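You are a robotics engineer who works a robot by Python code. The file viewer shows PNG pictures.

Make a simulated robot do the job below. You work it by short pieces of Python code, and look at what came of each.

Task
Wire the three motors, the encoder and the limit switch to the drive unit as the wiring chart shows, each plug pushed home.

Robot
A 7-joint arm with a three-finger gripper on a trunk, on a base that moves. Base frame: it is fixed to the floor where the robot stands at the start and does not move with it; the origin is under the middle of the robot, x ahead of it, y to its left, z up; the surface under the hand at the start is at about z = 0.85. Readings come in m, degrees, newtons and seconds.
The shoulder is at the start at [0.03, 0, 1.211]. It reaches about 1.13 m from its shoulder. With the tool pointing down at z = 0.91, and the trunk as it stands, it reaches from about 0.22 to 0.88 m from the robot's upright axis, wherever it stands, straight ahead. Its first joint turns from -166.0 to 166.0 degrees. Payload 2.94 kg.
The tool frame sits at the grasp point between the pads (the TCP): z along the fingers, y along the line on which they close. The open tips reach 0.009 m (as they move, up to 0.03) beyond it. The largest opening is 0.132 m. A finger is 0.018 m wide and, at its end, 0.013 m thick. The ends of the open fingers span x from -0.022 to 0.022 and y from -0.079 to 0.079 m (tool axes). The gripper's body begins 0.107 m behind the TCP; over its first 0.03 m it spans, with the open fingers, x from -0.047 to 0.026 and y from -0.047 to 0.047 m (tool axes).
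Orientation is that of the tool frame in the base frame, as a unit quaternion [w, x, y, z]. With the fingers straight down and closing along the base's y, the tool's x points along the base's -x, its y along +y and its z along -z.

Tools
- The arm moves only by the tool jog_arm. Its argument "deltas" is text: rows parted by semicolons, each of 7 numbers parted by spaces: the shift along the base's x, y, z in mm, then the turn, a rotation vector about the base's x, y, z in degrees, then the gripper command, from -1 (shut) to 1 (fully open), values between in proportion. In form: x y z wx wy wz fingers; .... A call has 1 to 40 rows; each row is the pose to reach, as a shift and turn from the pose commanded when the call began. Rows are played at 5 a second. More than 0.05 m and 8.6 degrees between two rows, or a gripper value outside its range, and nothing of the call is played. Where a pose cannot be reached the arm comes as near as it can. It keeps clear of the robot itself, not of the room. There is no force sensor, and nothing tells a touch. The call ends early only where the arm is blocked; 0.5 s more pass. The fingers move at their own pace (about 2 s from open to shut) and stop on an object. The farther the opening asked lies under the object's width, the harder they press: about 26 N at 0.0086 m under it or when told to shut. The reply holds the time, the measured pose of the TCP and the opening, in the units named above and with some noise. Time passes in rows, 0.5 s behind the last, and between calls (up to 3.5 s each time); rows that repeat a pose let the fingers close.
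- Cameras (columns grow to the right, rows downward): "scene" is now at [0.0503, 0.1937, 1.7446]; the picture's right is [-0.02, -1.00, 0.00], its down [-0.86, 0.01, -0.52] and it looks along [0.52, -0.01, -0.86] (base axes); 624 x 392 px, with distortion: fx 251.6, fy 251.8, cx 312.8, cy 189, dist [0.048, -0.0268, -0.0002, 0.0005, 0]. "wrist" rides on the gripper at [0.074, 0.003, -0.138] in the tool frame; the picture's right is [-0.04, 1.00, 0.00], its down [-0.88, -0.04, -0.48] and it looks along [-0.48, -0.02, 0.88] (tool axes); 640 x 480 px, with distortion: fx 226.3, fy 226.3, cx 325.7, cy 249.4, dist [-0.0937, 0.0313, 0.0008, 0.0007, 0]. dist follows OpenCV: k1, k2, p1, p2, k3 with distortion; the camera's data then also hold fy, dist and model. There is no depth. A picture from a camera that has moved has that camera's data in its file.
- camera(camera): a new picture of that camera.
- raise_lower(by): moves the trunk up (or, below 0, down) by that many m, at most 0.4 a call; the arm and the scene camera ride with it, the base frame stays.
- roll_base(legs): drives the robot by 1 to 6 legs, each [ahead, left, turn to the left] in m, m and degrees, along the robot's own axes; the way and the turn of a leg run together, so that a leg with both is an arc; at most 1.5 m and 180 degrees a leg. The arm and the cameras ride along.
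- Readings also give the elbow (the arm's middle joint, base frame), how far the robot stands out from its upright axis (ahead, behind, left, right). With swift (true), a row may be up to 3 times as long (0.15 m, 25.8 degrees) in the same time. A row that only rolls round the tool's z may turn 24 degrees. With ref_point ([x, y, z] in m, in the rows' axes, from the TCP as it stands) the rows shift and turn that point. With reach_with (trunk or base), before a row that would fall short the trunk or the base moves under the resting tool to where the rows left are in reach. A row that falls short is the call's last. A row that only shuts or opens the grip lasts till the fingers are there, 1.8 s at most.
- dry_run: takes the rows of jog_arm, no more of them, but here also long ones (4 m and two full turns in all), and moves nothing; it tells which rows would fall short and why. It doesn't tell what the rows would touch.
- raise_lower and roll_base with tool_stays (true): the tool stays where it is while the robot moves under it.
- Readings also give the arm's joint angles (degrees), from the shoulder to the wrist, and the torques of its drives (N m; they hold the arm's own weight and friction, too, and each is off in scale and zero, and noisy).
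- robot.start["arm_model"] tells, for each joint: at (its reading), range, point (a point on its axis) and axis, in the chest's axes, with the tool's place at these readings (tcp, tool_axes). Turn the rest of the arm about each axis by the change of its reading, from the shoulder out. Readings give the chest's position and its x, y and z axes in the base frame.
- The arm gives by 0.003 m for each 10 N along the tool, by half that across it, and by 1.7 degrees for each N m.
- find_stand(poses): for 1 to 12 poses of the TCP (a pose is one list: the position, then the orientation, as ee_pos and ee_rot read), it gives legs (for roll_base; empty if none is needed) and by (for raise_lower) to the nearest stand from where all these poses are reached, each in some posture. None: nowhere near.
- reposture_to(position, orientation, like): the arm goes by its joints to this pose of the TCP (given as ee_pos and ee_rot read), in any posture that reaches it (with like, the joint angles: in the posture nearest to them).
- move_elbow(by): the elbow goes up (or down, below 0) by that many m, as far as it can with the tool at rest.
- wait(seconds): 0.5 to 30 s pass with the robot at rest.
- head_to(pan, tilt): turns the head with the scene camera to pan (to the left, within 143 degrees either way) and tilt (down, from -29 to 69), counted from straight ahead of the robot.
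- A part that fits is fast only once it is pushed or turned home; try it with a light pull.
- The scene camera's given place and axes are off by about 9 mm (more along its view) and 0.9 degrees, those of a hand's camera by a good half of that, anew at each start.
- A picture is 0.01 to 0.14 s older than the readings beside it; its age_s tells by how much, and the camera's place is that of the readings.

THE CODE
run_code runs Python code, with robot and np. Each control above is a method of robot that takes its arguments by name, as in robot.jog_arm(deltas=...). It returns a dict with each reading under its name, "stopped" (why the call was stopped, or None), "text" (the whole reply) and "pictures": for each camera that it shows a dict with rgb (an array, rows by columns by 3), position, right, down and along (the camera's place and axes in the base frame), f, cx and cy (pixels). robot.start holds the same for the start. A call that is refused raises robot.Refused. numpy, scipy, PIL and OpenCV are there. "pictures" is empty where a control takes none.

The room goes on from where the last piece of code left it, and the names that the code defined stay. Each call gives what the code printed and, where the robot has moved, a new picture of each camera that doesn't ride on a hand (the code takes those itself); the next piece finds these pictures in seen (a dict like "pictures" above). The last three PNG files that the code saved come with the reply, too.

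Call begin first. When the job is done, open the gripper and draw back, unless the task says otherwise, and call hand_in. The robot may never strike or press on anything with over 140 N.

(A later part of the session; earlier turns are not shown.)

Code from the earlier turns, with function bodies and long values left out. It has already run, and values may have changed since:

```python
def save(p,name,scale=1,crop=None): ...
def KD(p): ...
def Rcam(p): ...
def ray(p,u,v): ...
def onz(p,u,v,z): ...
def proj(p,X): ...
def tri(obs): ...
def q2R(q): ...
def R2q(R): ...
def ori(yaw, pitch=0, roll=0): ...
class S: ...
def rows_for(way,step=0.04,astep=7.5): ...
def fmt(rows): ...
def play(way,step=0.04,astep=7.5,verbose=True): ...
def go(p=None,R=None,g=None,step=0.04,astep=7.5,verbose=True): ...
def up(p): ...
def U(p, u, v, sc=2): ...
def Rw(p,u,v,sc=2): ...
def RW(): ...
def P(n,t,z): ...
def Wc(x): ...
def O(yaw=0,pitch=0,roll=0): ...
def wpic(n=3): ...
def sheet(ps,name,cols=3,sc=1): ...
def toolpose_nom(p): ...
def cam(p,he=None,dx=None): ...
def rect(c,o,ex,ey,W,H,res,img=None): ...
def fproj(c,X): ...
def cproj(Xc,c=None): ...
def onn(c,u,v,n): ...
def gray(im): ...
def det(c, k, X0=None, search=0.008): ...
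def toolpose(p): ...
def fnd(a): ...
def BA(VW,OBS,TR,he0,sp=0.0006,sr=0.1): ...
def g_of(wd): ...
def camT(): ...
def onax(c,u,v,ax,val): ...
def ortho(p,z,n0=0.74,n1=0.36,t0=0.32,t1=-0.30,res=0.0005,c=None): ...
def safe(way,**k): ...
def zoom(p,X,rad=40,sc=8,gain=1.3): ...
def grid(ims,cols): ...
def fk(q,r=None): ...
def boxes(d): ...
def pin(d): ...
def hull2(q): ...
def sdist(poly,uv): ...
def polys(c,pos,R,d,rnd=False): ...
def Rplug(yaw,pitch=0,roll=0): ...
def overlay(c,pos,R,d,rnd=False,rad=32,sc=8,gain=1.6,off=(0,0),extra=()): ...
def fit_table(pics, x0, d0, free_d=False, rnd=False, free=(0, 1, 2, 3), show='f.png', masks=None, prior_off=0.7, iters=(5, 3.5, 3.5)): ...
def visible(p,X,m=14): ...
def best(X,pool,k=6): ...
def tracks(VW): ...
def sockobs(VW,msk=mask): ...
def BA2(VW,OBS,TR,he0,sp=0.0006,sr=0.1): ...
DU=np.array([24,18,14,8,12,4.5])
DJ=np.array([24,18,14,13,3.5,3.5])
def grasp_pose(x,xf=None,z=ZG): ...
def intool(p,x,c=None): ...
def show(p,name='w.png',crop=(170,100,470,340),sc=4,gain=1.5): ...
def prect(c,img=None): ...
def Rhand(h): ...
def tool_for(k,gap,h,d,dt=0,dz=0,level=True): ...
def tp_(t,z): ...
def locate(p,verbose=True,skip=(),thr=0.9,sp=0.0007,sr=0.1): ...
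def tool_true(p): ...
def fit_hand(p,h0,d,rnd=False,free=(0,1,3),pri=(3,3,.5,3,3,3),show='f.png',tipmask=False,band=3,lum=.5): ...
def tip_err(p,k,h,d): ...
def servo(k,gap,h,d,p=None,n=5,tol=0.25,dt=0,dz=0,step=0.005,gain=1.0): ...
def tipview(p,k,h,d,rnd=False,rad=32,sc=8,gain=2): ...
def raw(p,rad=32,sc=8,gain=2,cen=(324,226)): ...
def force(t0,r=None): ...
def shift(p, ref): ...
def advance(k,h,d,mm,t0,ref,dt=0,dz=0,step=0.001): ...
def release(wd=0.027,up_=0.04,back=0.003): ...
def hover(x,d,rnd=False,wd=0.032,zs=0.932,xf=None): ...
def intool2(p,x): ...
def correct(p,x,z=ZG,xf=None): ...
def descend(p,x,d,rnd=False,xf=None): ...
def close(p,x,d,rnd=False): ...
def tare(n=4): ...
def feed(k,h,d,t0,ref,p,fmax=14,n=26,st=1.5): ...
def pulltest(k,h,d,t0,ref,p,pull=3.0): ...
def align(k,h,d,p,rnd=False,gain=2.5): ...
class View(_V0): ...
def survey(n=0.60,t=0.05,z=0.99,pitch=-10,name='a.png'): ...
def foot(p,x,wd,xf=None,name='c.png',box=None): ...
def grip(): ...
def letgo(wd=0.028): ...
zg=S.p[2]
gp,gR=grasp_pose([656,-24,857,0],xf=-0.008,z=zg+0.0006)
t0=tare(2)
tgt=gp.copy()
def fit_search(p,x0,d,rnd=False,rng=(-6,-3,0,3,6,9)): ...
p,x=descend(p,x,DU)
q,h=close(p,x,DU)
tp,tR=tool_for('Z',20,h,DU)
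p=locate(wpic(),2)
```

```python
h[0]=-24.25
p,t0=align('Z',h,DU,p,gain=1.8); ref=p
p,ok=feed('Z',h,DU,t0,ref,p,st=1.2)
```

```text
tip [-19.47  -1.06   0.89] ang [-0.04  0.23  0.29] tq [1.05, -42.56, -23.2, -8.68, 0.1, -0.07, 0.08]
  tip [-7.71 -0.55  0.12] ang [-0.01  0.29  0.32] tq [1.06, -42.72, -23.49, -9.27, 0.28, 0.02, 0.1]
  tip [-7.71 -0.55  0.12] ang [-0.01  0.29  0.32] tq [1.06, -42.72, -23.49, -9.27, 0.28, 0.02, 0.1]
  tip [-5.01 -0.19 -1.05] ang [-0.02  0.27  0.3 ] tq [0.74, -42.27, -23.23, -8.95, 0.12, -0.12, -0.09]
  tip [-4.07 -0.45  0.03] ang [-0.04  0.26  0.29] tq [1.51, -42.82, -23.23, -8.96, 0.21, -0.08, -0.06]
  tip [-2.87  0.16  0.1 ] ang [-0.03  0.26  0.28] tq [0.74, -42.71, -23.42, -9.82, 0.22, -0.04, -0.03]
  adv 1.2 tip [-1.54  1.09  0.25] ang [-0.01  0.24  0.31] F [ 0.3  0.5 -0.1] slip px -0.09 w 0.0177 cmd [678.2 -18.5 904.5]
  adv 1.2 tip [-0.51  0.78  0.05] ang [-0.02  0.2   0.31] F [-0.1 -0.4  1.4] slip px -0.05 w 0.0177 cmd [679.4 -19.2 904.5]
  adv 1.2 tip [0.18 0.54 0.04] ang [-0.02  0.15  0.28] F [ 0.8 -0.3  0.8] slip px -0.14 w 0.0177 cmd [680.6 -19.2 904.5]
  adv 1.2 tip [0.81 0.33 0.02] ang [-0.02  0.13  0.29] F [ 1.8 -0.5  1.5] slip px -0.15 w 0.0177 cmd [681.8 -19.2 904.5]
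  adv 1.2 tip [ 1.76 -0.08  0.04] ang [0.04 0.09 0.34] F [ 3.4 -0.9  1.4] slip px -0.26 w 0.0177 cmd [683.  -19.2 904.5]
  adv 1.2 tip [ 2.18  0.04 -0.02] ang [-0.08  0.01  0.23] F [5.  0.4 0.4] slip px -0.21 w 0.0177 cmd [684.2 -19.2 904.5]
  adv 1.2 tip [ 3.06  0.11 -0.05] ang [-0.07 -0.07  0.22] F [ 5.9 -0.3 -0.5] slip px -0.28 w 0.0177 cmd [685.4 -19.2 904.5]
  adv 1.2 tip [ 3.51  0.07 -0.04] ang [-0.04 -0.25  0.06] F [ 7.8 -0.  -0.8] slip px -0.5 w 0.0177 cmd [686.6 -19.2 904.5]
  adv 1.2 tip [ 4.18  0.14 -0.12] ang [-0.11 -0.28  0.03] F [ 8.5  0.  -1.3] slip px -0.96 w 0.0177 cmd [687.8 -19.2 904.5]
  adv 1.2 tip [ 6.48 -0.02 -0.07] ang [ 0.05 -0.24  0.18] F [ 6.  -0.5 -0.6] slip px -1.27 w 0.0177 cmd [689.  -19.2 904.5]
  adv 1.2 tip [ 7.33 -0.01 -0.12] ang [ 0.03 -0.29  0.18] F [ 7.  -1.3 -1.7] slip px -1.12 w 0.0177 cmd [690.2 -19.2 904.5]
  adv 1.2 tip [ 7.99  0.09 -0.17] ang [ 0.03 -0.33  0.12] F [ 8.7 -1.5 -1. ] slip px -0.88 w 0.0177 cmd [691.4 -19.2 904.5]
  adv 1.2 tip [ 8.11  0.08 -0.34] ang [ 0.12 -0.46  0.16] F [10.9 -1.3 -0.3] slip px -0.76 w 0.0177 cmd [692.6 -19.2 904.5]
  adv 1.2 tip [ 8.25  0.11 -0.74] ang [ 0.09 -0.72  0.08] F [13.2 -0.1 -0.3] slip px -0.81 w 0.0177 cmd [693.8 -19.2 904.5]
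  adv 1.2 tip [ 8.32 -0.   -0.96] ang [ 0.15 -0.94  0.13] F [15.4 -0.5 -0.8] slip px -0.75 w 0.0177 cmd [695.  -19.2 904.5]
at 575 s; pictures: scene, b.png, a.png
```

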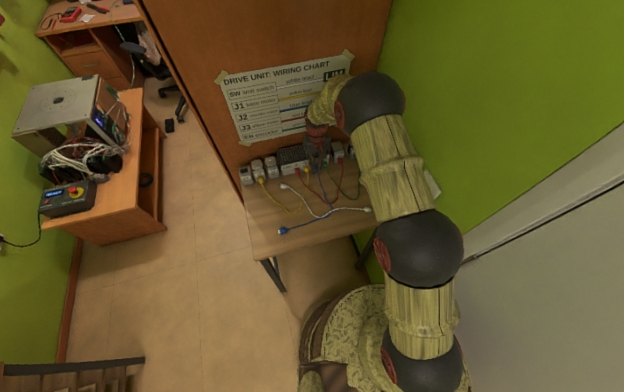

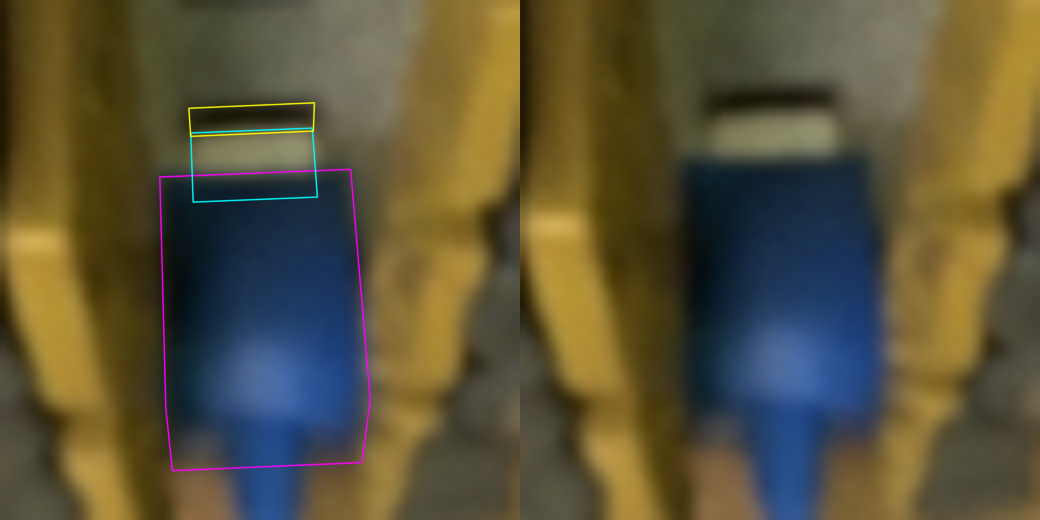

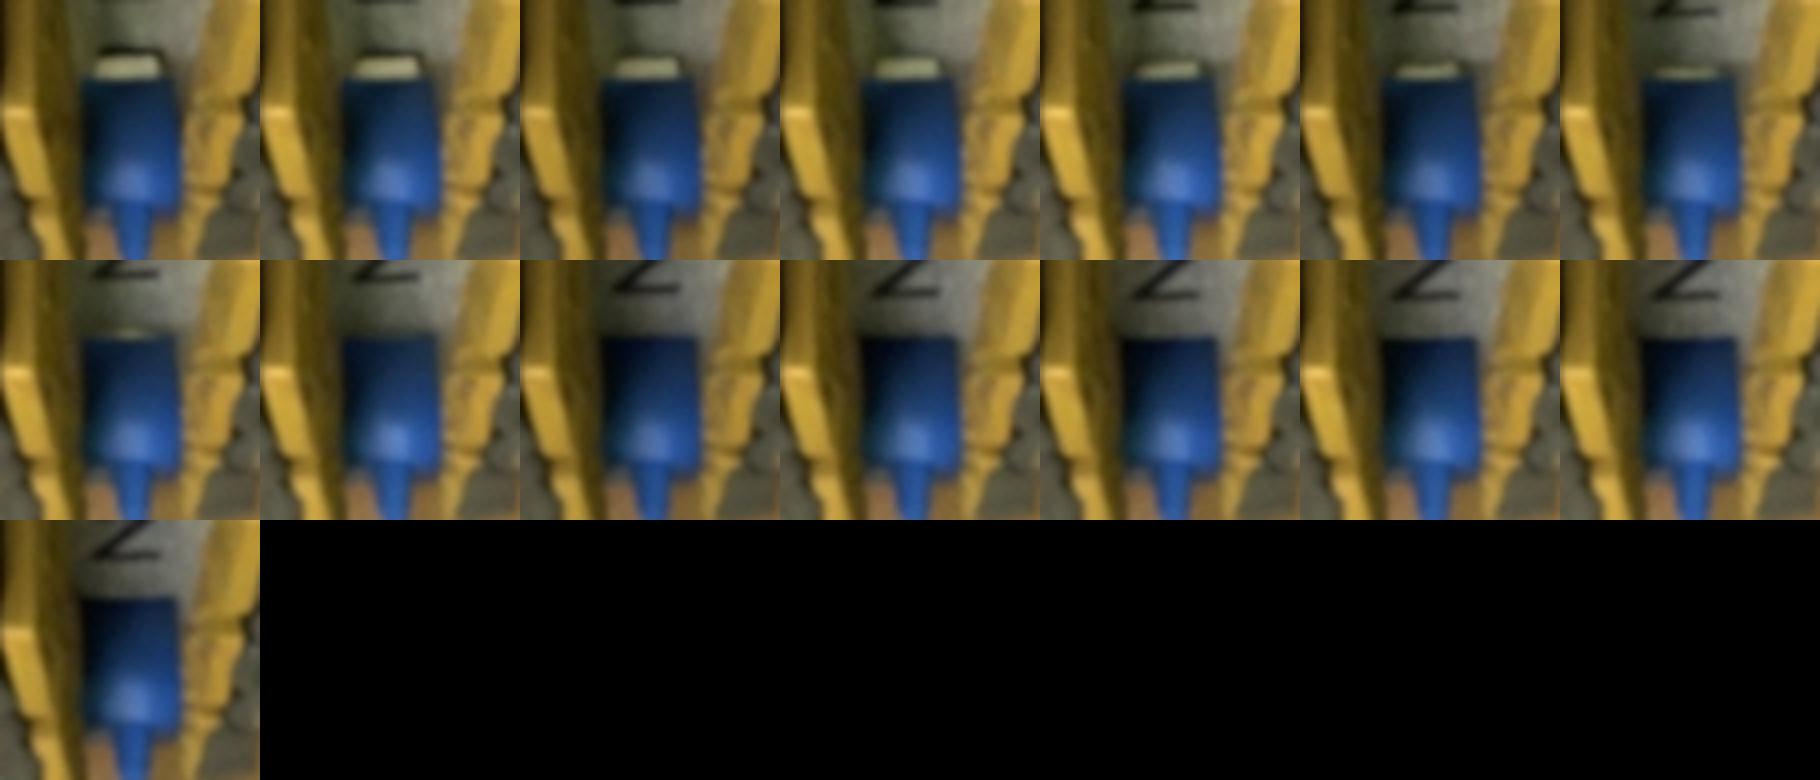

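```python
p,held=pulltest('Z',h,DU,t0,ref,p); assert held
release(0.025)
m1=survey(0.60,0.07,1.0)
```

```text
adv -7.7 tip [ 8.27  0.02 -0.81] ang [ 0.12 -0.05  0.1 ] F [ 1.1 -0.7  3.4] slip px -0.93 w 0.0177 cmd [687.3 -19.2 904.5]
  adv -1.0 tip [ 8.18  0.06 -0.76] ang [0.01 0.06 0.06] F [-1.9 -0.1  3.7] slip px -0.92 w 0.0177 cmd [686.3 -19.2 904.5]
  adv -1.0 tip [ 8.15  0.02 -0.55] ang [0.03 0.31 0.12] F [-4.  -0.9  4.4] slip px -0.87 w 0.0177 cmd [685.3 -19.2 904.5]
pull -4.0 held True
  adv 5.9 tip [ 8.21  0.02 -0.63] ang [ 0.01 -0.34  0.15] F [ 7.3 -0.9  1.3] slip px -0.83 w 0.0177 cmd [691.2 -19.2 904.5]
  adv -4.1 tip [ 8.2   0.04 -0.61] ang [0.05 0.01 0.12] F [ 1.  -0.7  0.9] slip px -0.89 w 0.0177 cmd [687.1 -19.2 904.5]
t 584.2 pos [0.6569, 0.1578, 0.9447] err mm [ 1.8 -2.3  0.2] rot err [ 0.13 -0.1   0.15] w 0.0249
  q [-14.0, 32.7, 24.9, 80.5, 0.2, 41.5, -1.6] elbow [ 0.3599 -0.0143  1.4969]
t 586.0 pos [0.5608, 0.2247, 1.0015] err mm [ 0.8 -1.8  1.5] rot err [-0.05  0.18  0.21] w 0.1323
  q [-22.2, 26.5, 23.6, 85.5, 1.5, 54.2, 5.7] elbow [0.3256 0.029  1.5358]
  loc n=10 rms 0.12 dx [ 0.23 -0.49 -0.5 ] [-0.03 -0.01 -0.01]
at 588 s; pictures: scene, a.png
```

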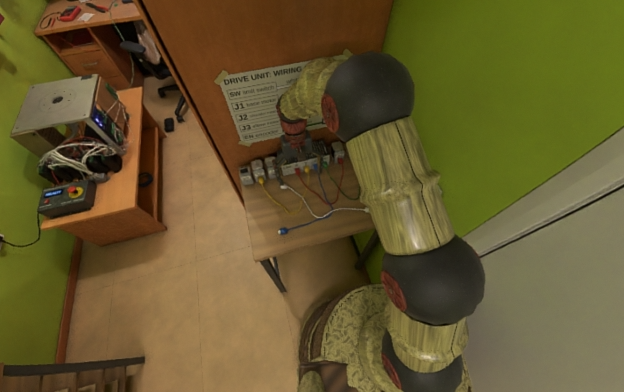

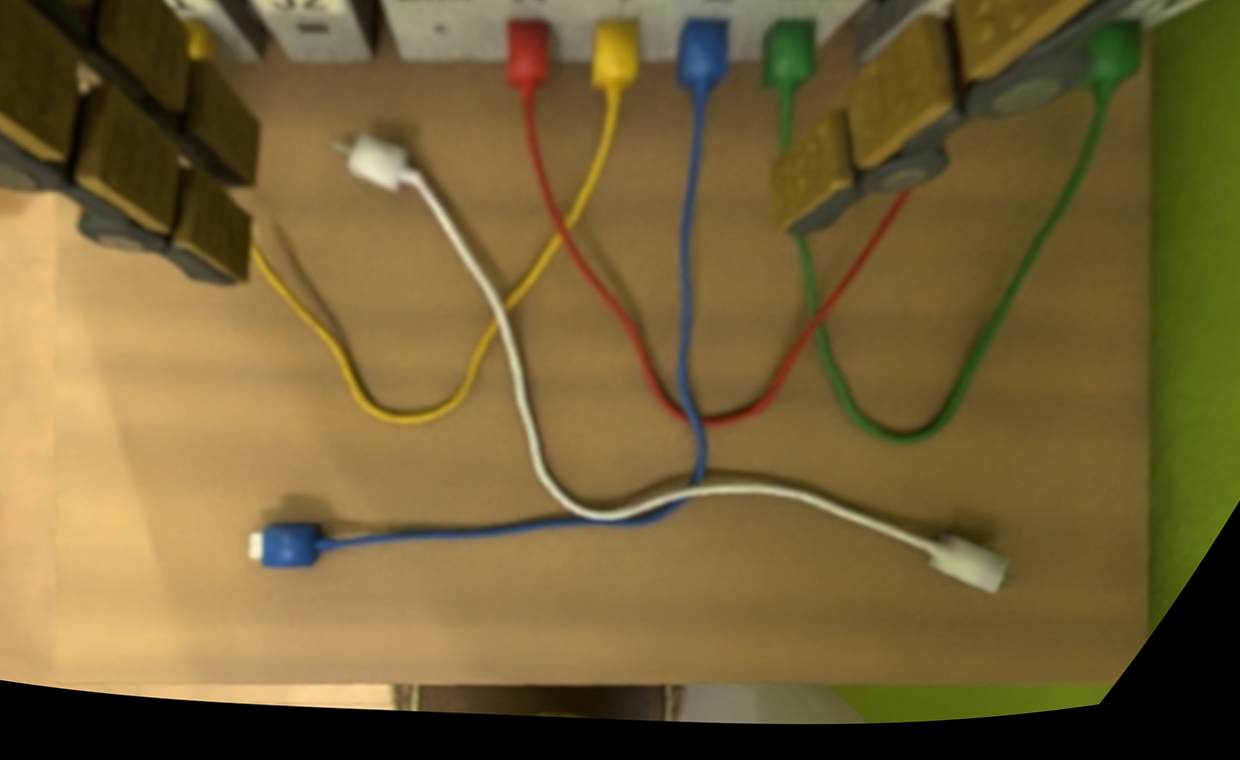

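```python
safe([(P(0.64,0.135,0.93),O(0,5),1)]); a1=locate(wpic())
safe([(P(0.63,0.135,0.96),O(40,0),1)]); a2=locate(wpic())
DJf=DJ-[.3,0,.4,0,0,0]
xw1,_=fit_table([m1,a1,a2],[665,143,857,65,0,0],DJf,rnd=True,free=range(6),prior_off=0.2,show='a.png')
save(np.hstack([foot(a1,xw1,0.028),foot(a1,xw1,0.028,-0.012)]),'c.png')
```

```text
t 589.0 pos [0.583, 0.2972, 0.9305] err mm [ 1.6 -2.5  0.5] rot err [-0.11  0.13 -0.06] w 0.1319
  q [-28.7, 28.4, 28.6, 85.8, -2.1, 32.3, 15.2] elbow [0.339  0.0654 1.5044]
  loc n=15 rms 0.12 dx [ 0.43 -0.37  0.79] [-0.02 -0.05  0.01] 
t 591.0 pos [0.5737, 0.2947, 0.9611] err mm [ 2.  -2.4  1.1] rot err [-0.1  -0.05  0.33] w 0.1319
  q [-28.4, 27.7, 26.6, 85.0, -0.1, 40.4, -27.2] elbow [0.3325 0.0606 1.5202]
  loc n=16 rms 0.12 dx [-0.22  0.01  0.1 ] [-0.09 -0.03  0.  ] 
pose [664.4  141.62 854.3   66.73  -2.21  -3.62] dims [23.7 18.  13.6 13.   3.5  3.5] rms 1.16 off [[0.06, 0.05], [-0.42, 0.03], [0.4, 0.01]]
at 592 s; pictures: scene, a.png, c.png
```

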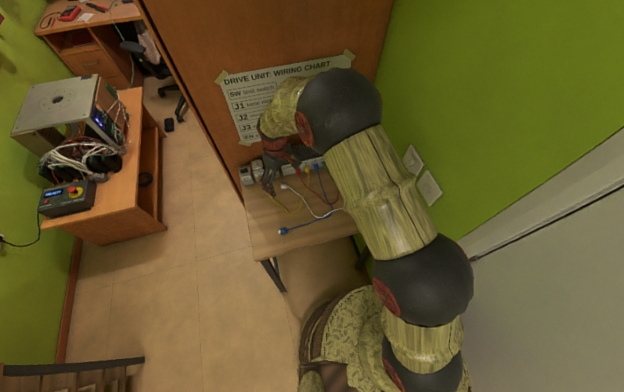

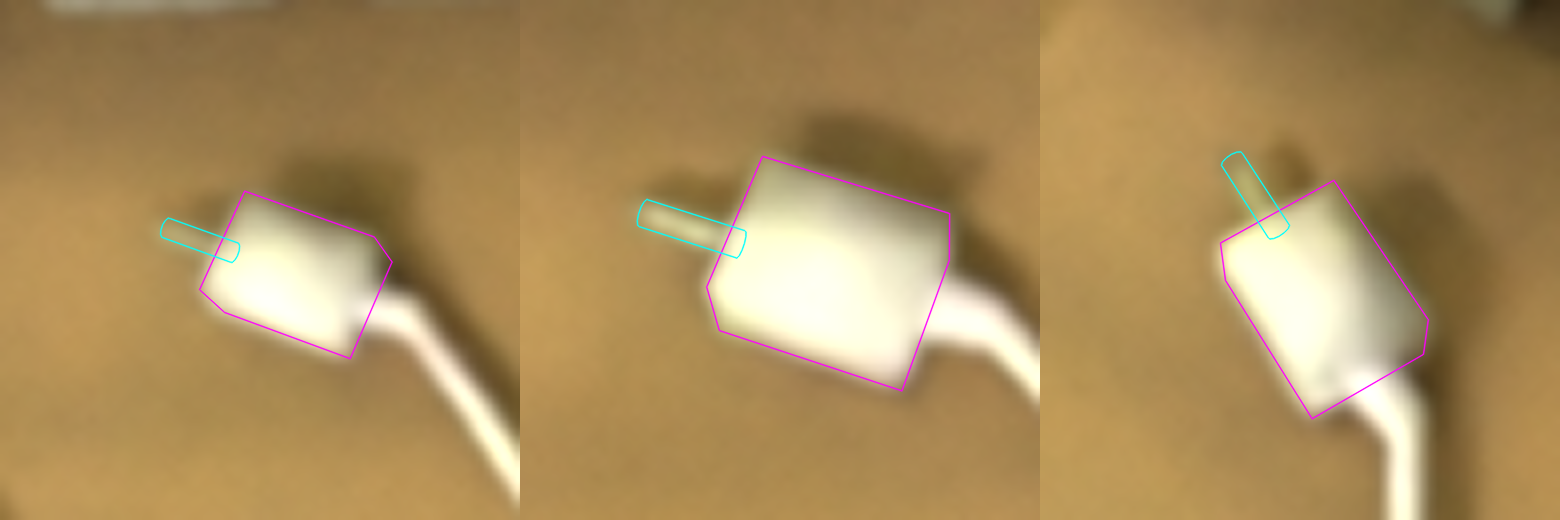

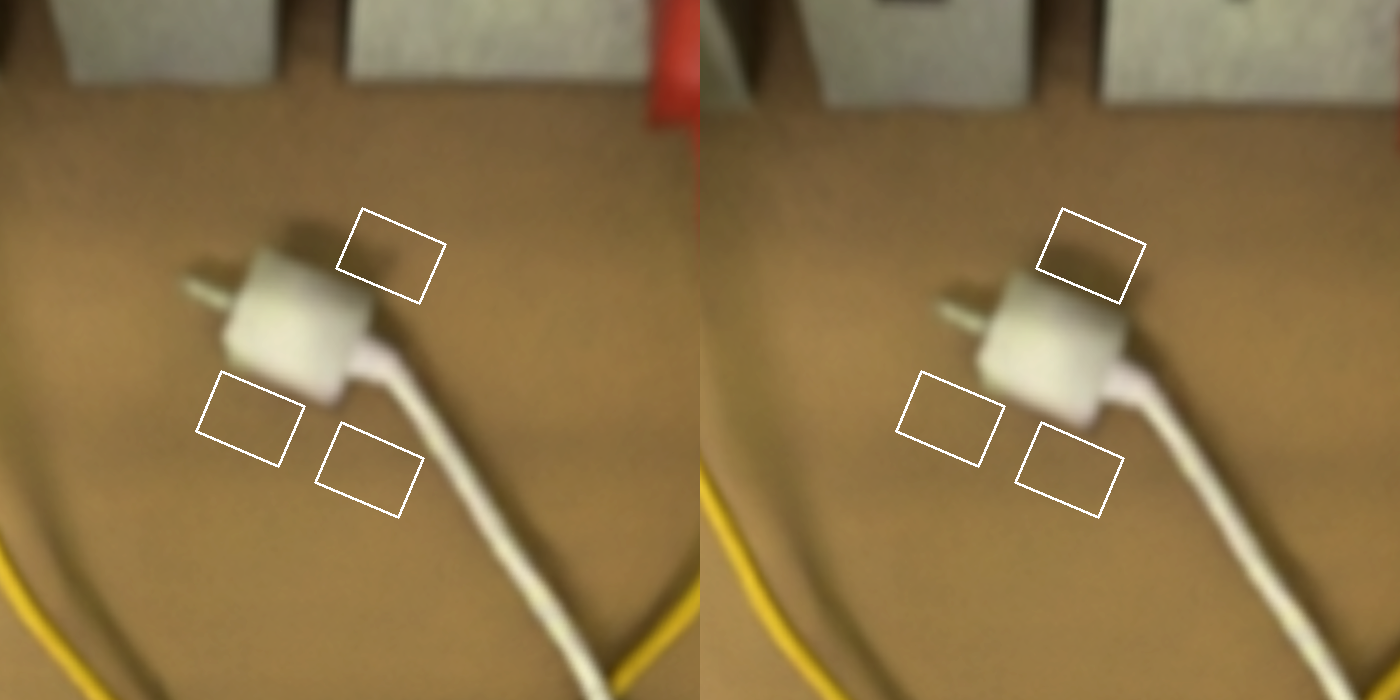

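```python
xw1[2]=857; xw1[4:]=0
xw1,_=fit_table([a1,a2],xw1,DJf,rnd=True,free=(0,1,3),prior_off=0.2,show=None)
safe([(P(0.64,0.125,0.96),O(50,0),g_of(0.03))]); robot.wait(seconds=2)
p,x=hover(xw1,DJ,rnd=True,wd=0.03,zs=0.945)
p,x=descend(p,x,DJ,rnd=True); q,h=close(p,x,DJ,rnd=True); pg=q
assert 0.017<q['w']<0.0195
save(np.hstack([raw(p,gain=1.3),raw(q,gain=1.3)]),'a.png')
```

```text
pose [663.25 141.56 857.    68.17   0.     0.  ] dims [23.7 18.  13.6 13.   3.5  3.5] rms 1.25 off [[-0.16, -0.01], [0.04, 0.08]]
t 593.0 pos [0.5846, 0.2887, 0.9603] err mm [ 0.6 -1.4  0.3] rot err [0.1  0.06 0.14] w 0.0377
  q [-27.3, 28.8, 26.1, 83.5, 0.3, 41.3, -38.4] elbow [0.3384 0.0582 1.5135]
t 596.1 pos [0.5999, 0.2853, 0.9447] err mm [ 0.8 -3.3 -0.3] rot err [ 0.02  0.32 -0.02] w 0.0297
  q [-26.6, 31.4, 25.9, 81.2, 0.3, 41.3, -57.2] elbow [0.3526 0.0547 1.4976]
t 598.1 pos [0.6001, 0.2877, 0.9029] err mm [ 1.  -0.9  1.1] rot err [ 0.18  0.31 -0.02] w 0.0297
  q [-26.5, 34.7, 27.3, 79.9, 0.4, 37.9, -57.2] elbow [0.3667 0.0599 1.4748]
  loc n=7 rms 0.11 dx [ 0.3  -0.49 -0.56] [-0.06  0.03  0.01] 
pose [663.29 141.09 857.    66.54   0.     0.  ] dims [24.  18.  14.  13.   3.5  3.5] rms 1.11 off [[-0.0, -0.0]]
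(array([-25.84,   0.13,  45.16]), array([ 0.29, -0.05,  1.61])) 0.0297 [0.654  0.117  0.9022]
t 599.9 pos [0.5985, 0.2888, 0.8806] err mm [ 0.5 -2.  -0.8] rot err [-0.01  0.14  0.12] w 0.0297
  q [-26.8, 36.2, 28.1, 79.3, -0.1, 35.8, -55.0] elbow [0.373  0.0632 1.4648]
  loc n=6 rms 0.08 dx [ 0.26 -1.04  0.64] [ 0.   -0.02  0.03] 
pose [663.53 141.25 857.    65.8    0.     0.  ] dims [24.  18.  14.  13.   3.5  3.5] rms 1.16 off [[-0.0, -0.0]]
(array([-23.9 ,  -0.2 ,  24.41]), array([-0.14,  0.02,  0.8 ])) 0.0297 [0.6538 0.1194 0.8814] F [-0.3 -0.6  0.4]
zs [np.float64(24.41), np.float64(24.49), np.float64(24.62), np.float64(24.79)] w 0.0176 cmd z 0.8814275938321983
  hand [-24.22  -0.3   24.58   0.     0.     0.  ] rms 2.44
at 605 s; pictures: scene, w.png, f.png, a.png
```

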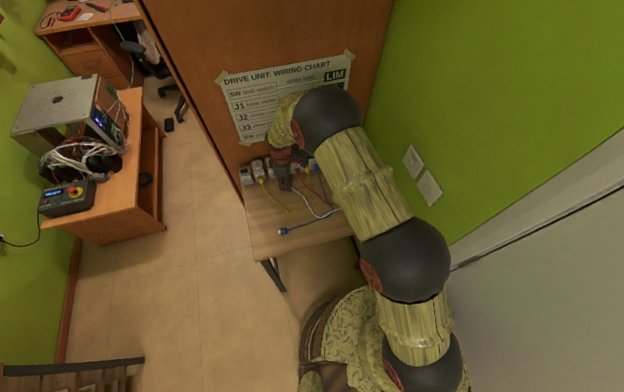

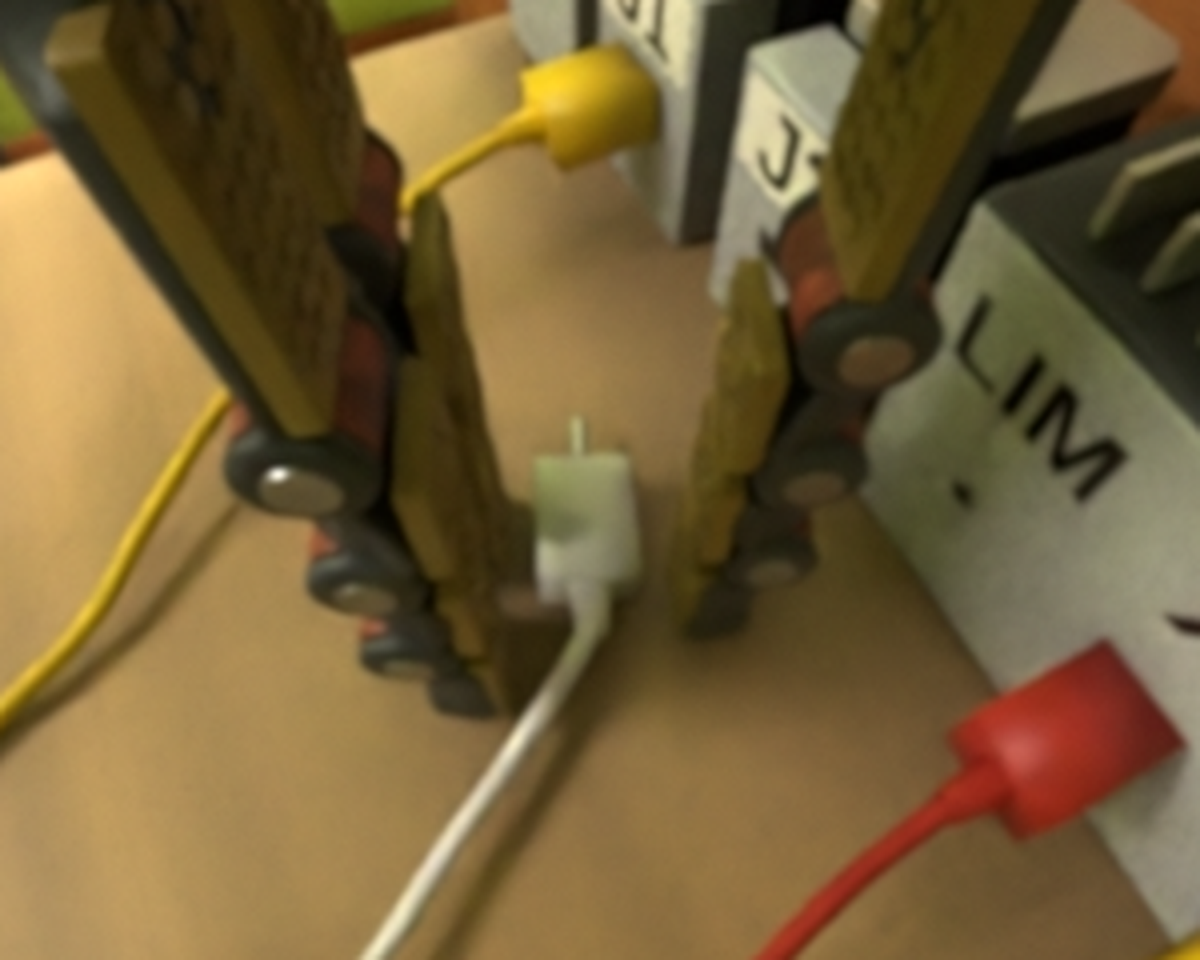

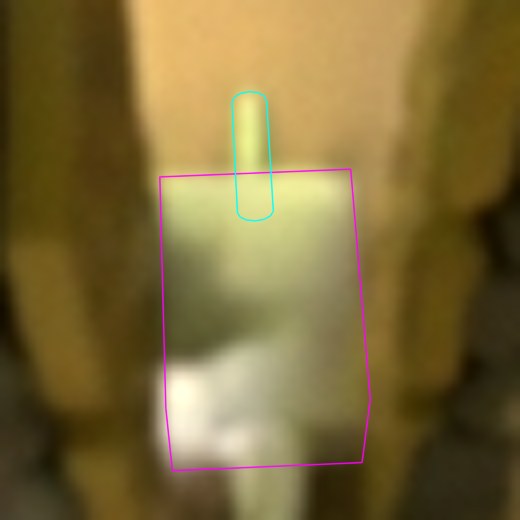

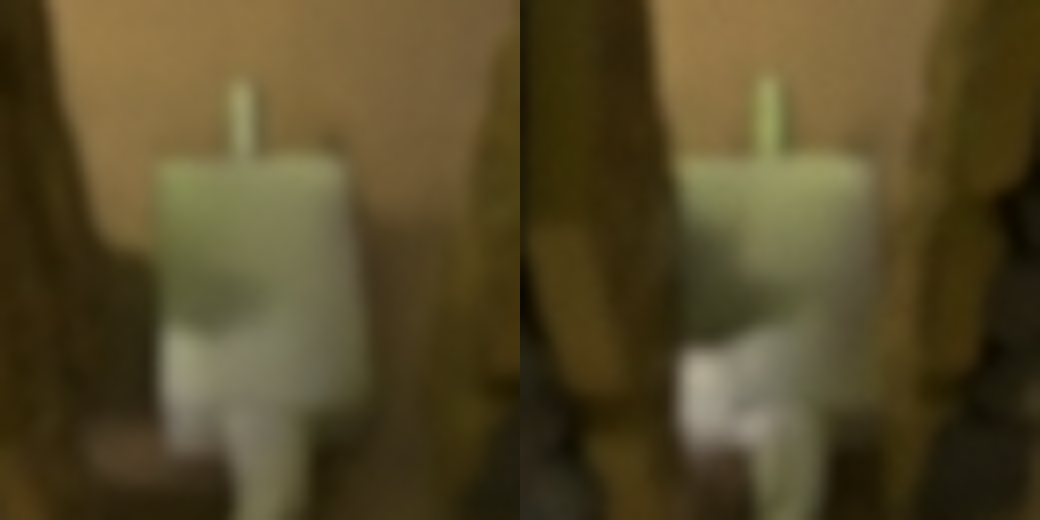

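```python
tp,tR=tool_for('SW',20,h,DJ); print(Wc(tp))
safe([(S.p+[0,0,0.02],S.R,-1,0.006),(P(0.645,0.125,0.925),O(55),-1,0.008),(P(0.645,0.20,0.928),O(40),-1,0.007),(P(0.65,0.262,0.925),O(10),-1,0.006),(tp+P(0,0.002,0),tR,-1,0.005)],astep=4)
p=locate(wpic(),2); h2=fit_hand(p,h,DJ,rnd=True,free=(0,1),show='c.png'); print(tip_err(p,'SW',h,DJ)); save(up(p),'a.png',2)
```

```text
[0.6551 0.2685 0.9046]
t 612.5 pos [0.5626, 0.4312, 0.9061] err mm [ 2.6 -3.2  1.5] rot err [ 0.13 -0.1   0.04] w 0.0176
  q [-39.0, 40.4, 24.3, 72.1, 0.1, 42.7, 23.5] elbow [0.3632 0.139  1.4517]
  loc n=11 rms 0.20 dx [-0.02  0.85 -0.05] [-0.05 -0.02 -0.05] SWs SWlr J2s J2l J2ll J2lr LIMs LIMl LIMll LIMlr Xl
  hand [-24.09  -0.49  24.58   0.     0.     0.  ] rms 1.90
(array([-18.9298,  -0.1855,  -0.4538]), array([ 0.0751, -0.0249, -0.0206]))
at 613 s; pictures: scene, c.png, a.png
```

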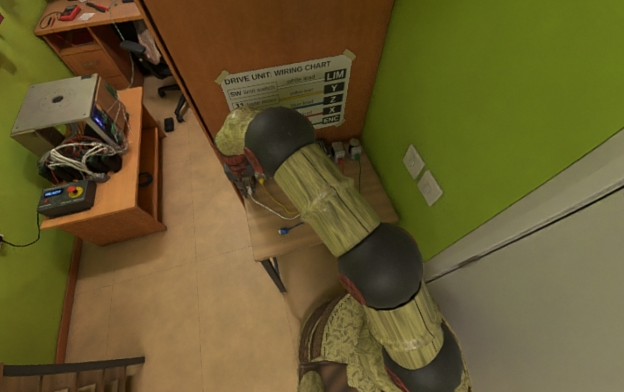

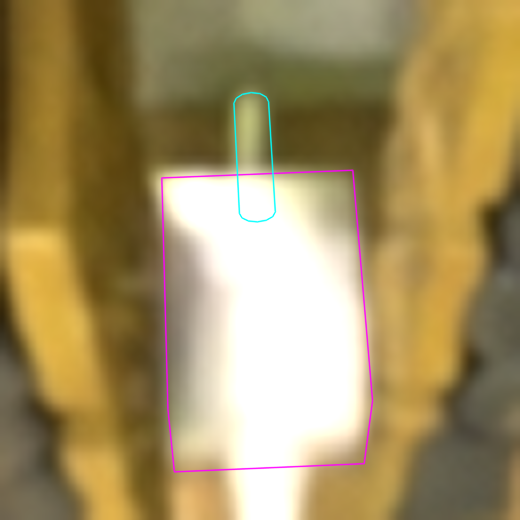

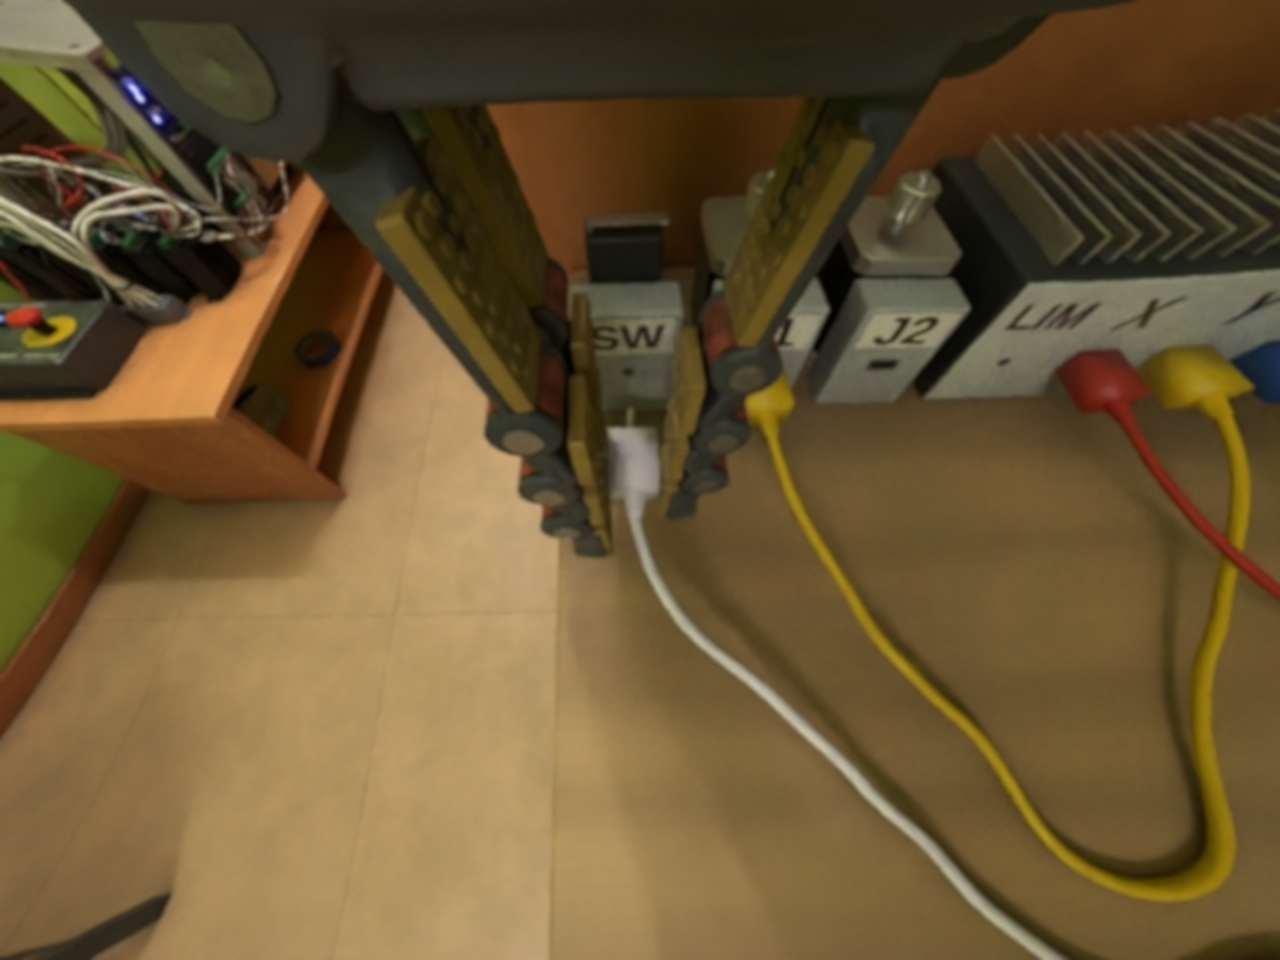

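```python
h[0]=-24.15; h[1]=-0.35
p,t0=align('SW',h,DJ,p,rnd=True,gain=1.3); ref=p
p,ok=feed('SW',h,DJ,t0,ref,p,st=1.2,n=28)
```

```text
tip [-19.    -0.24  -0.45] ang [ 0.08 -0.02 -0.02] tq [1.02, -45.58, -23.59, -9.99, 0.19, 0.07, -0.04]
  tip [-8.6   0.75  0.46] ang [ 0.11 -0.08 -0.01] tq [0.71, -45.6, -24.88, -9.98, 0.12, -0.18, 0.09]
  tip [-8.6   0.75  0.46] ang [ 0.11 -0.08 -0.01] tq [0.71, -45.6, -24.88, -9.98, 0.12, -0.18, 0.09]
  tip [-4.52 -0.32  0.18] ang [ 0.06 -0.03 -0.03] tq [0.45, -46.62, -24.54, -9.65, 0.19, -0.16, 0.04]
  tip [-3.82 -0.48  0.26] ang [ 0.17 -0.    0.  ] tq [0.39, -45.52, -24.54, -10.22, 0.15, -0.02, 0.07]
  tip [-3.2   0.45 -1.06] ang [ 0.1  -0.04 -0.02] tq [0.66, -45.82, -24.68, -10.38, 0.14, -0.03, 0.08]
  tip [-3.46 -0.34  0.85] ang [0.14 0.01 0.02] tq [0.36, -44.97, -24.57, -9.84, 0.24, 0.02, 0.1]
  tip [-3.38 -0.33  0.74] ang [0.15 0.   0.01] tq [0.16, -45.42, -24.26, -9.9, 0.19, -0.09, 0.09]
  adv 1.2 tip [-1.97  0.22 -0.7 ] ang [ 0.11 -0.1  -0.03] F [-0.   0.1  0.4] slip px 0.07 w 0.0176 cmd [673.3 270.9 904.2]
  adv 1.2 tip [-0.65 -0.74  1.49] ang [ 0.07 -0.01 -0.06] F [-0.2  0.4  0. ] slip px -0.15 w 0.0176 cmd [674.5 270.9 904.6]
  adv 1.2 tip [ 0.69  0.77 -0.18] ang [ 0.05  0.01 -0.02] F [ 0.4  0.4 -0.4] slip px -0.12 w 0.0176 cmd [675.7 271.3 903.7]
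  adv 1.2 tip [ 1.92  0.31 -0.11] ang [ 0.03  0.05 -0.07] F [ 0.9  0.3 -0.8] slip px -0.2 w 0.0176 cmd [676.9 271.3 903.7]
  adv 1.2 tip [2.91 0.28 0.06] ang [0.13 0.06 0.03] F [ 1.8 -0.4 -1.4] slip px -0.11 w 0.0176 cmd [678.1 271.3 903.7]
  adv 1.2 tip [3.81 0.29 0.08] ang [ 0.1  -0.3  -0.05] F [ 2.4  0.3 -0.1] slip px -0.01 w 0.0176 cmd [679.3 271.3 903.7]
  adv 1.2 tip [ 5.73  0.25 -0.14] ang [ 0.03 -0.15 -0.09] F [1.8 0.2 0.7] slip px 0.8 w 0.0176 cmd [680.5 271.3 903.7]
  adv 1.2 tip [ 5.86  0.25 -0.11] ang [ 0.13 -0.2  -0.05] F [2.  0.1 0.5] slip px 0.73 w 0.0176 cmd [681.7 271.3 903.7]
  adv 1.2 tip [6.28 0.54 0.21] ang [ 0.09 -0.17 -0.12] F [2.9 1.2 0.8] slip px 0.84 w 0.0176 cmd [682.9 271.3 903.7]
  adv 1.2 tip [7.   0.49 0.22] ang [ 0.22 -0.28  0.02] F [ 3.6 -0.1  0.6] slip px 0.95 w 0.0176 cmd [684.1 271.3 903.7]
  adv 1.2 tip [7.41 0.51 0.28] ang [ 0.12 -0.28 -0.04] F [ 5.   0.7 -0.1] slip px 0.82 w 0.0176 cmd [685.3 271.3 903.7]
  adv 1.2 tip [8.2  0.74 0.41] ang [ 0.14 -0.36 -0.09] F [ 7.1  0.3 -0.7] slip px 0.97 w 0.0176 cmd [686.5 271.3 903.7]
  adv 1.2 tip [8.91 0.65 0.31] ang [ 0.16 -0.45 -0.06] F [ 8.7 -0.2 -0.1] slip px 1.02 w 0.0176 cmd [687.7 271.3 903.7]
  adv 1.2 tip [11.59  0.27  0.01] ang [ 0.13 -0.28 -0.  ] F [ 5.5 -0.3 -1. ] slip px -0.3 w 0.0176 cmd [688.9 271.3 903.7]
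  adv 1.2 tip [12.04  0.46  0.32] ang [ 0.27 -0.46  0.13] F [ 6.  -1.3 -0. ] slip px -0.92 w 0.0176 cmd [690.1 271.3 903.7]
  adv 1.2 tip [12.9   0.37  0.19] ang [ 0.15 -0.45  0.04] F [ 6.4 -0.6 -0.7] slip px -1.67 w 0.0176 cmd [691.3 271.3 903.7]
  adv 1.2 tip [12.82  0.48  0.35] ang [ 0.29 -0.54  0.03] F [ 8.7 -0.7 -0.4] slip px -1.42 w 0.0176 cmd [692.5 271.3 903.7]
  adv 1.2 tip [13.06  0.36  0.03] ang [ 0.28 -0.73  0.03] F [10.7 -0.7 -0.3] slip px -1.45 w 0.0176 cmd [693.7 271.3 903.7]
  adv 1.2 tip [13.09  0.35 -0.2 ] ang [ 0.26 -0.97 -0.02] F [13.6  0.1 -0.6] slip px -1.8 w 0.0176 cmd [694.9 271.3 903.7]
  adv 1.2 tip [13.45  0.11 -0.92] ang [ 0.22 -1.18 -0.12] F [15.7  0.1 -1.9] slip px -1.26 w 0.0176 cmd [696.1 271.3 903.7]
at 645 s; pictures: scene, b.png, a.png
```

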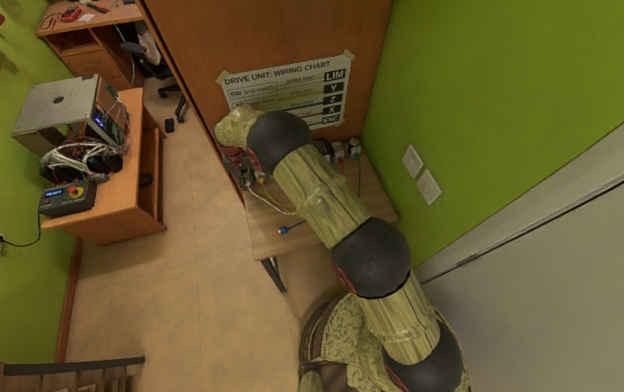

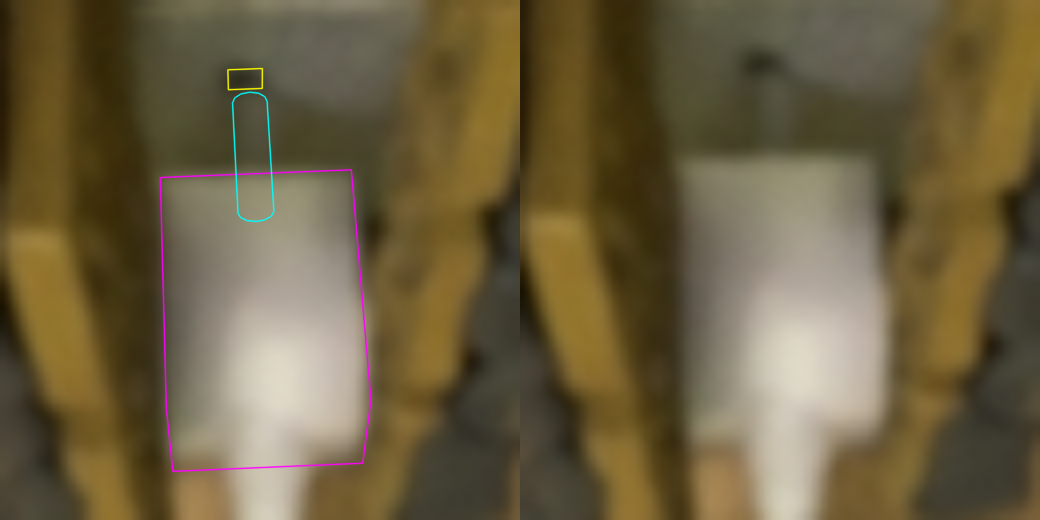

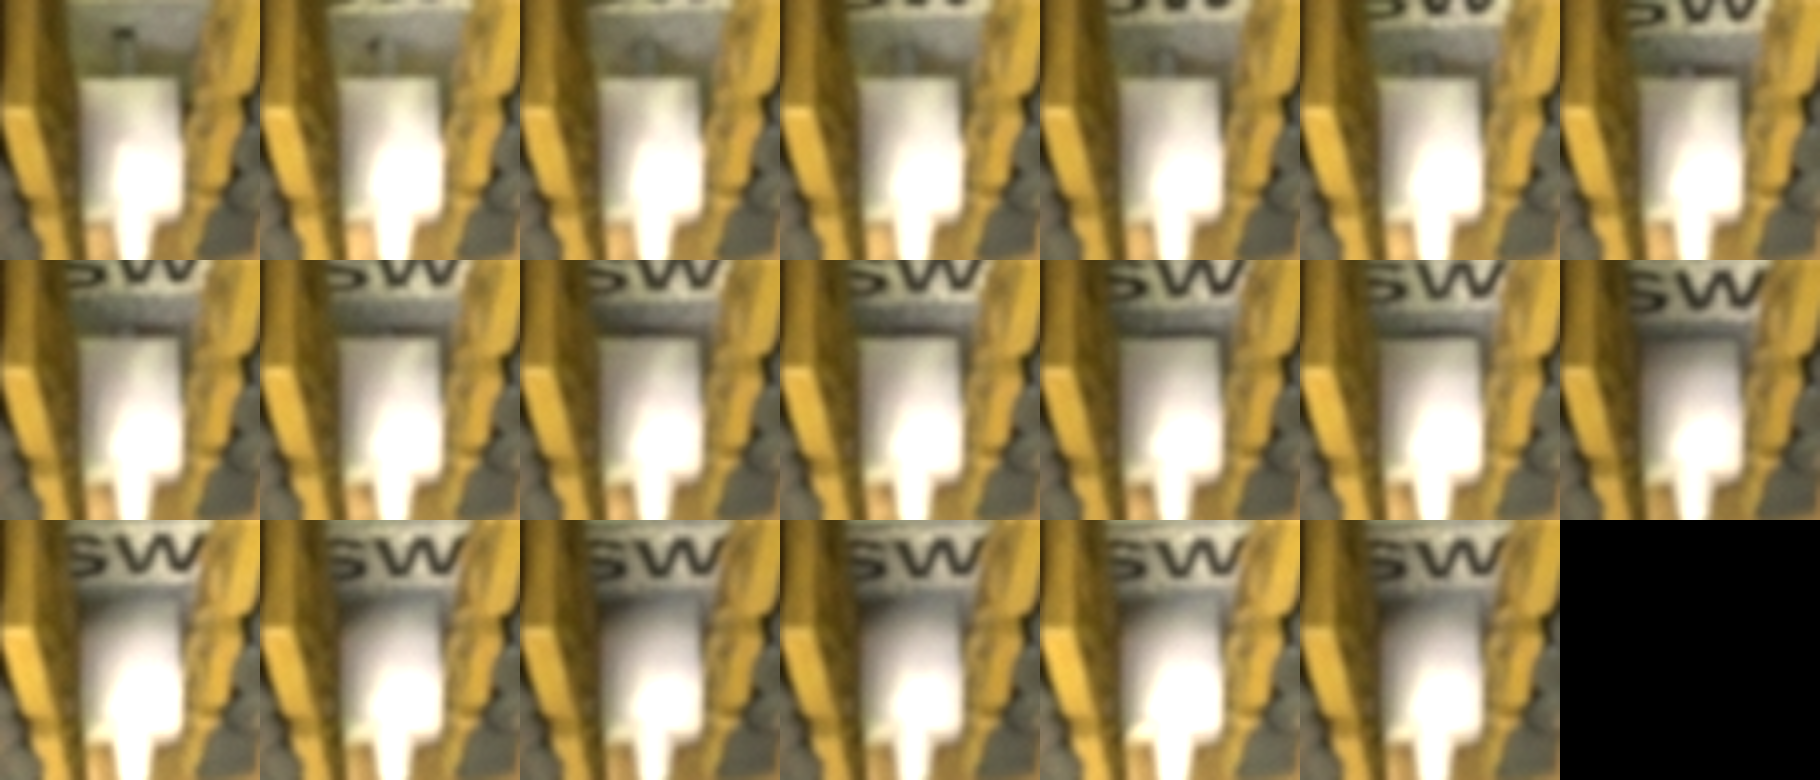

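```python
p['e'][0]=13.05
p,held=pulltest('SW',h,DJ,t0,ref,p); assert held
release(0.026)
m1=survey(0.57,0.05,1.0)
```

```text
adv -7.8 tip [13.31  0.2  -0.75] ang [ 0.28 -0.25  0.1 ] F [ 1.8 -1.6  1.3] slip px -0.49 w 0.0176 cmd [688.3 271.3 903.7]
  adv -1.0 tip [13.02  0.46 -0.24] ang [ 0.18  0.04 -0.02] F [-2.3  0.4  0.8] slip px -0.41 w 0.0176 cmd [687.3 271.3 903.7]
  adv -1.0 tip [13.18  0.28 -0.5 ] ang [ 0.14  0.2  -0.03] F [-5.  -0.2  1.7] slip px -0.33 w 0.0176 cmd [686.3 271.3 903.7]
pull -5.0 held True
  adv 6.5 tip [12.97  0.42 -0.28] ang [ 0.19 -0.54  0.02] F [ 4.8 -0.3  1.5] slip px -0.23 w 0.0176 cmd [692.8 271.3 903.7]
  adv -2.7 tip [13.1   0.32 -0.5 ] ang [ 0.21 -0.21  0.06] F [ 2.5 -0.9 -1. ] slip px -0.72 w 0.0176 cmd [690.1 271.3 903.7]
t 655.5 pos [0.5811, 0.4371, 0.9452] err mm [ 0.1 -3.9  1.5] rot err [ 0.02 -0.11  0.26] w 0.0258
  q [-38.4, 39.8, 22.0, 70.0, -0.2, 47.6, 22.9] elbow [0.3607 0.1327 1.4642]
t 658.0 pos [0.5394, 0.1957, 1.0003] err mm [ 3.  -3.5  0.3] rot err [ 0.12 -0.26  0.1 ] w 0.1316
  q [-20.5, 22.1, 27.2, 89.6, 1.2, 50.5, 4.3] elbow [0.3109 0.0184 1.5505]
  loc n=16 rms 0.10 dx [-0.28  0.04 -0.  ] [-0.03 -0.    0.  ]
at 660 s; pictures: scene, a.png
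```

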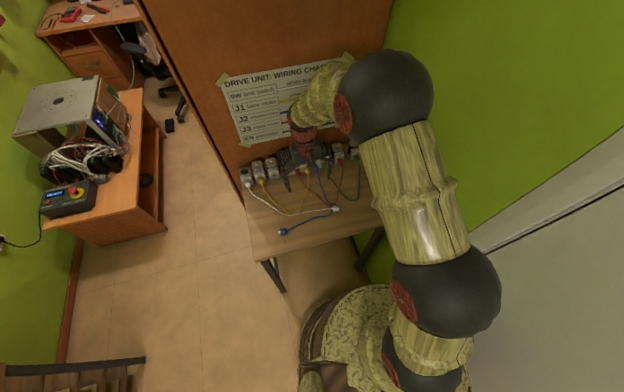

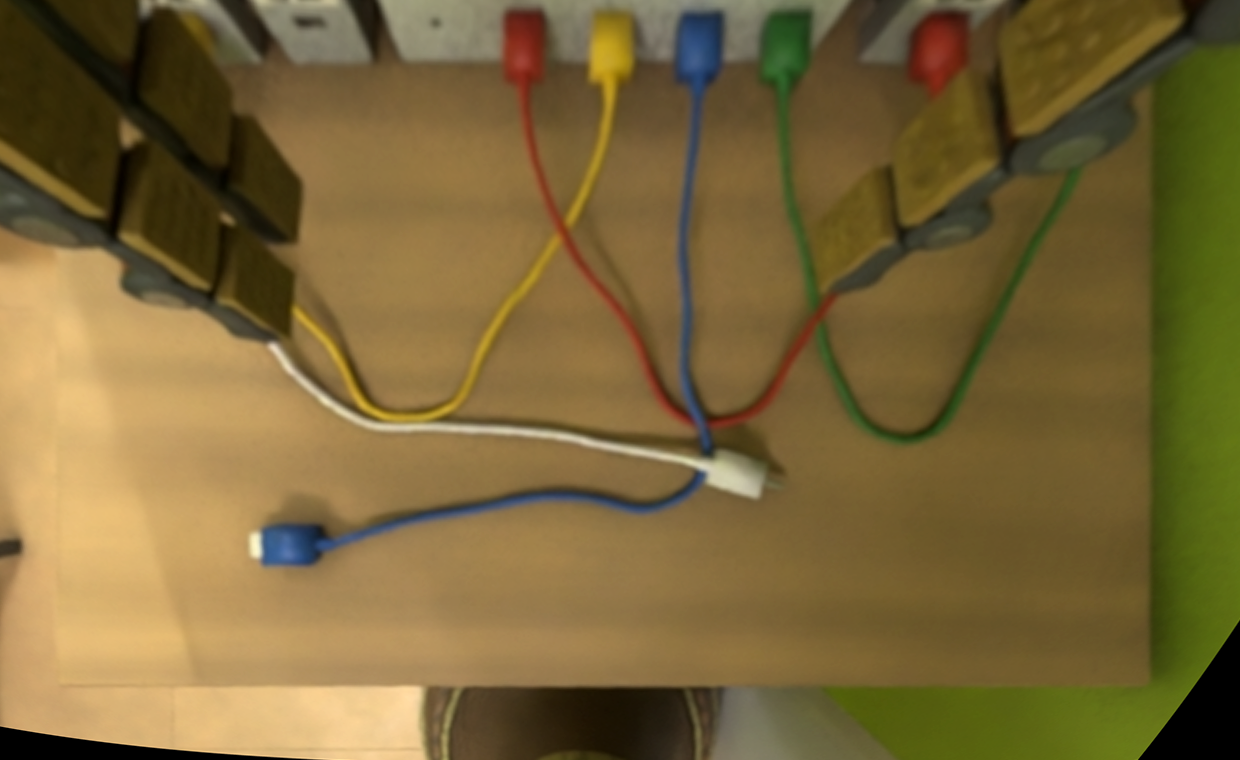

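```python
safe([(P(0.52,-0.05,0.92),O(0,0),1)]); a1=locate(wpic())
safe([(P(0.51,-0.055,0.93),O(40,0),1),(P(0.50,-0.055,0.92),O(73,0),1)]); a2=locate(wpic())
xw2,_=fit_table([m1,a1,a2],[502,-61,857,-107,0,0],DJf,rnd=True,free=range(6),prior_off=0.2,show='a.png')
def rev(x):
    r=np.array(x,float); r[:2]-=24*np.array([np.cos(np.radians(x[3])),np.sin(np.radians(x[3]))]); r[3]+=180; return r
save(np.hstack([foot(a1,xw2,0.025,-0.010),foot(a1,rev(xw2),0.025,-0.019)]),'c.png')
```

```text
t 662.0 pos [0.5188, 0.0858, 0.9202] err mm [ 4.1 -3.8  0.2] rot err [-0.14  0.21  0.15] w 0.1316
  q [-9.7, 17.2, 36.5, 99.9, 0.0, 26.2, -5.6] elbow [ 0.2979 -0.0365  1.5423]
  loc n=16 rms 0.10 dx [-0.27 -0.98 -0.19] [-0.06  0.03 -0.07] 
t 665.2 pos [0.4973, 0.0758, 0.9209] err mm [ 0.6 -3.6  0.9] rot err [-0.08  0.08  0.34] w 0.1316
  q [-9.1, 14.7, 38.0, 102.8, 0.2, 24.3, -79.7] elbow [ 0.2859 -0.0376  1.5512]
  loc n=10 rms 0.12 dx [ 0.38 -0.47  0.04] [-0.09  0.02 -0.01] 
pose [ 499.88  -58.11  859.81 -106.79    0.38    4.78] dims [23.7 18.  13.6 13.   3.5  3.5] rms 2.06 off [[0.03, 0.8], [0.09, 0.03], [0.11, -0.47]]
at 666 s; pictures: scene, a.png, c.png
```

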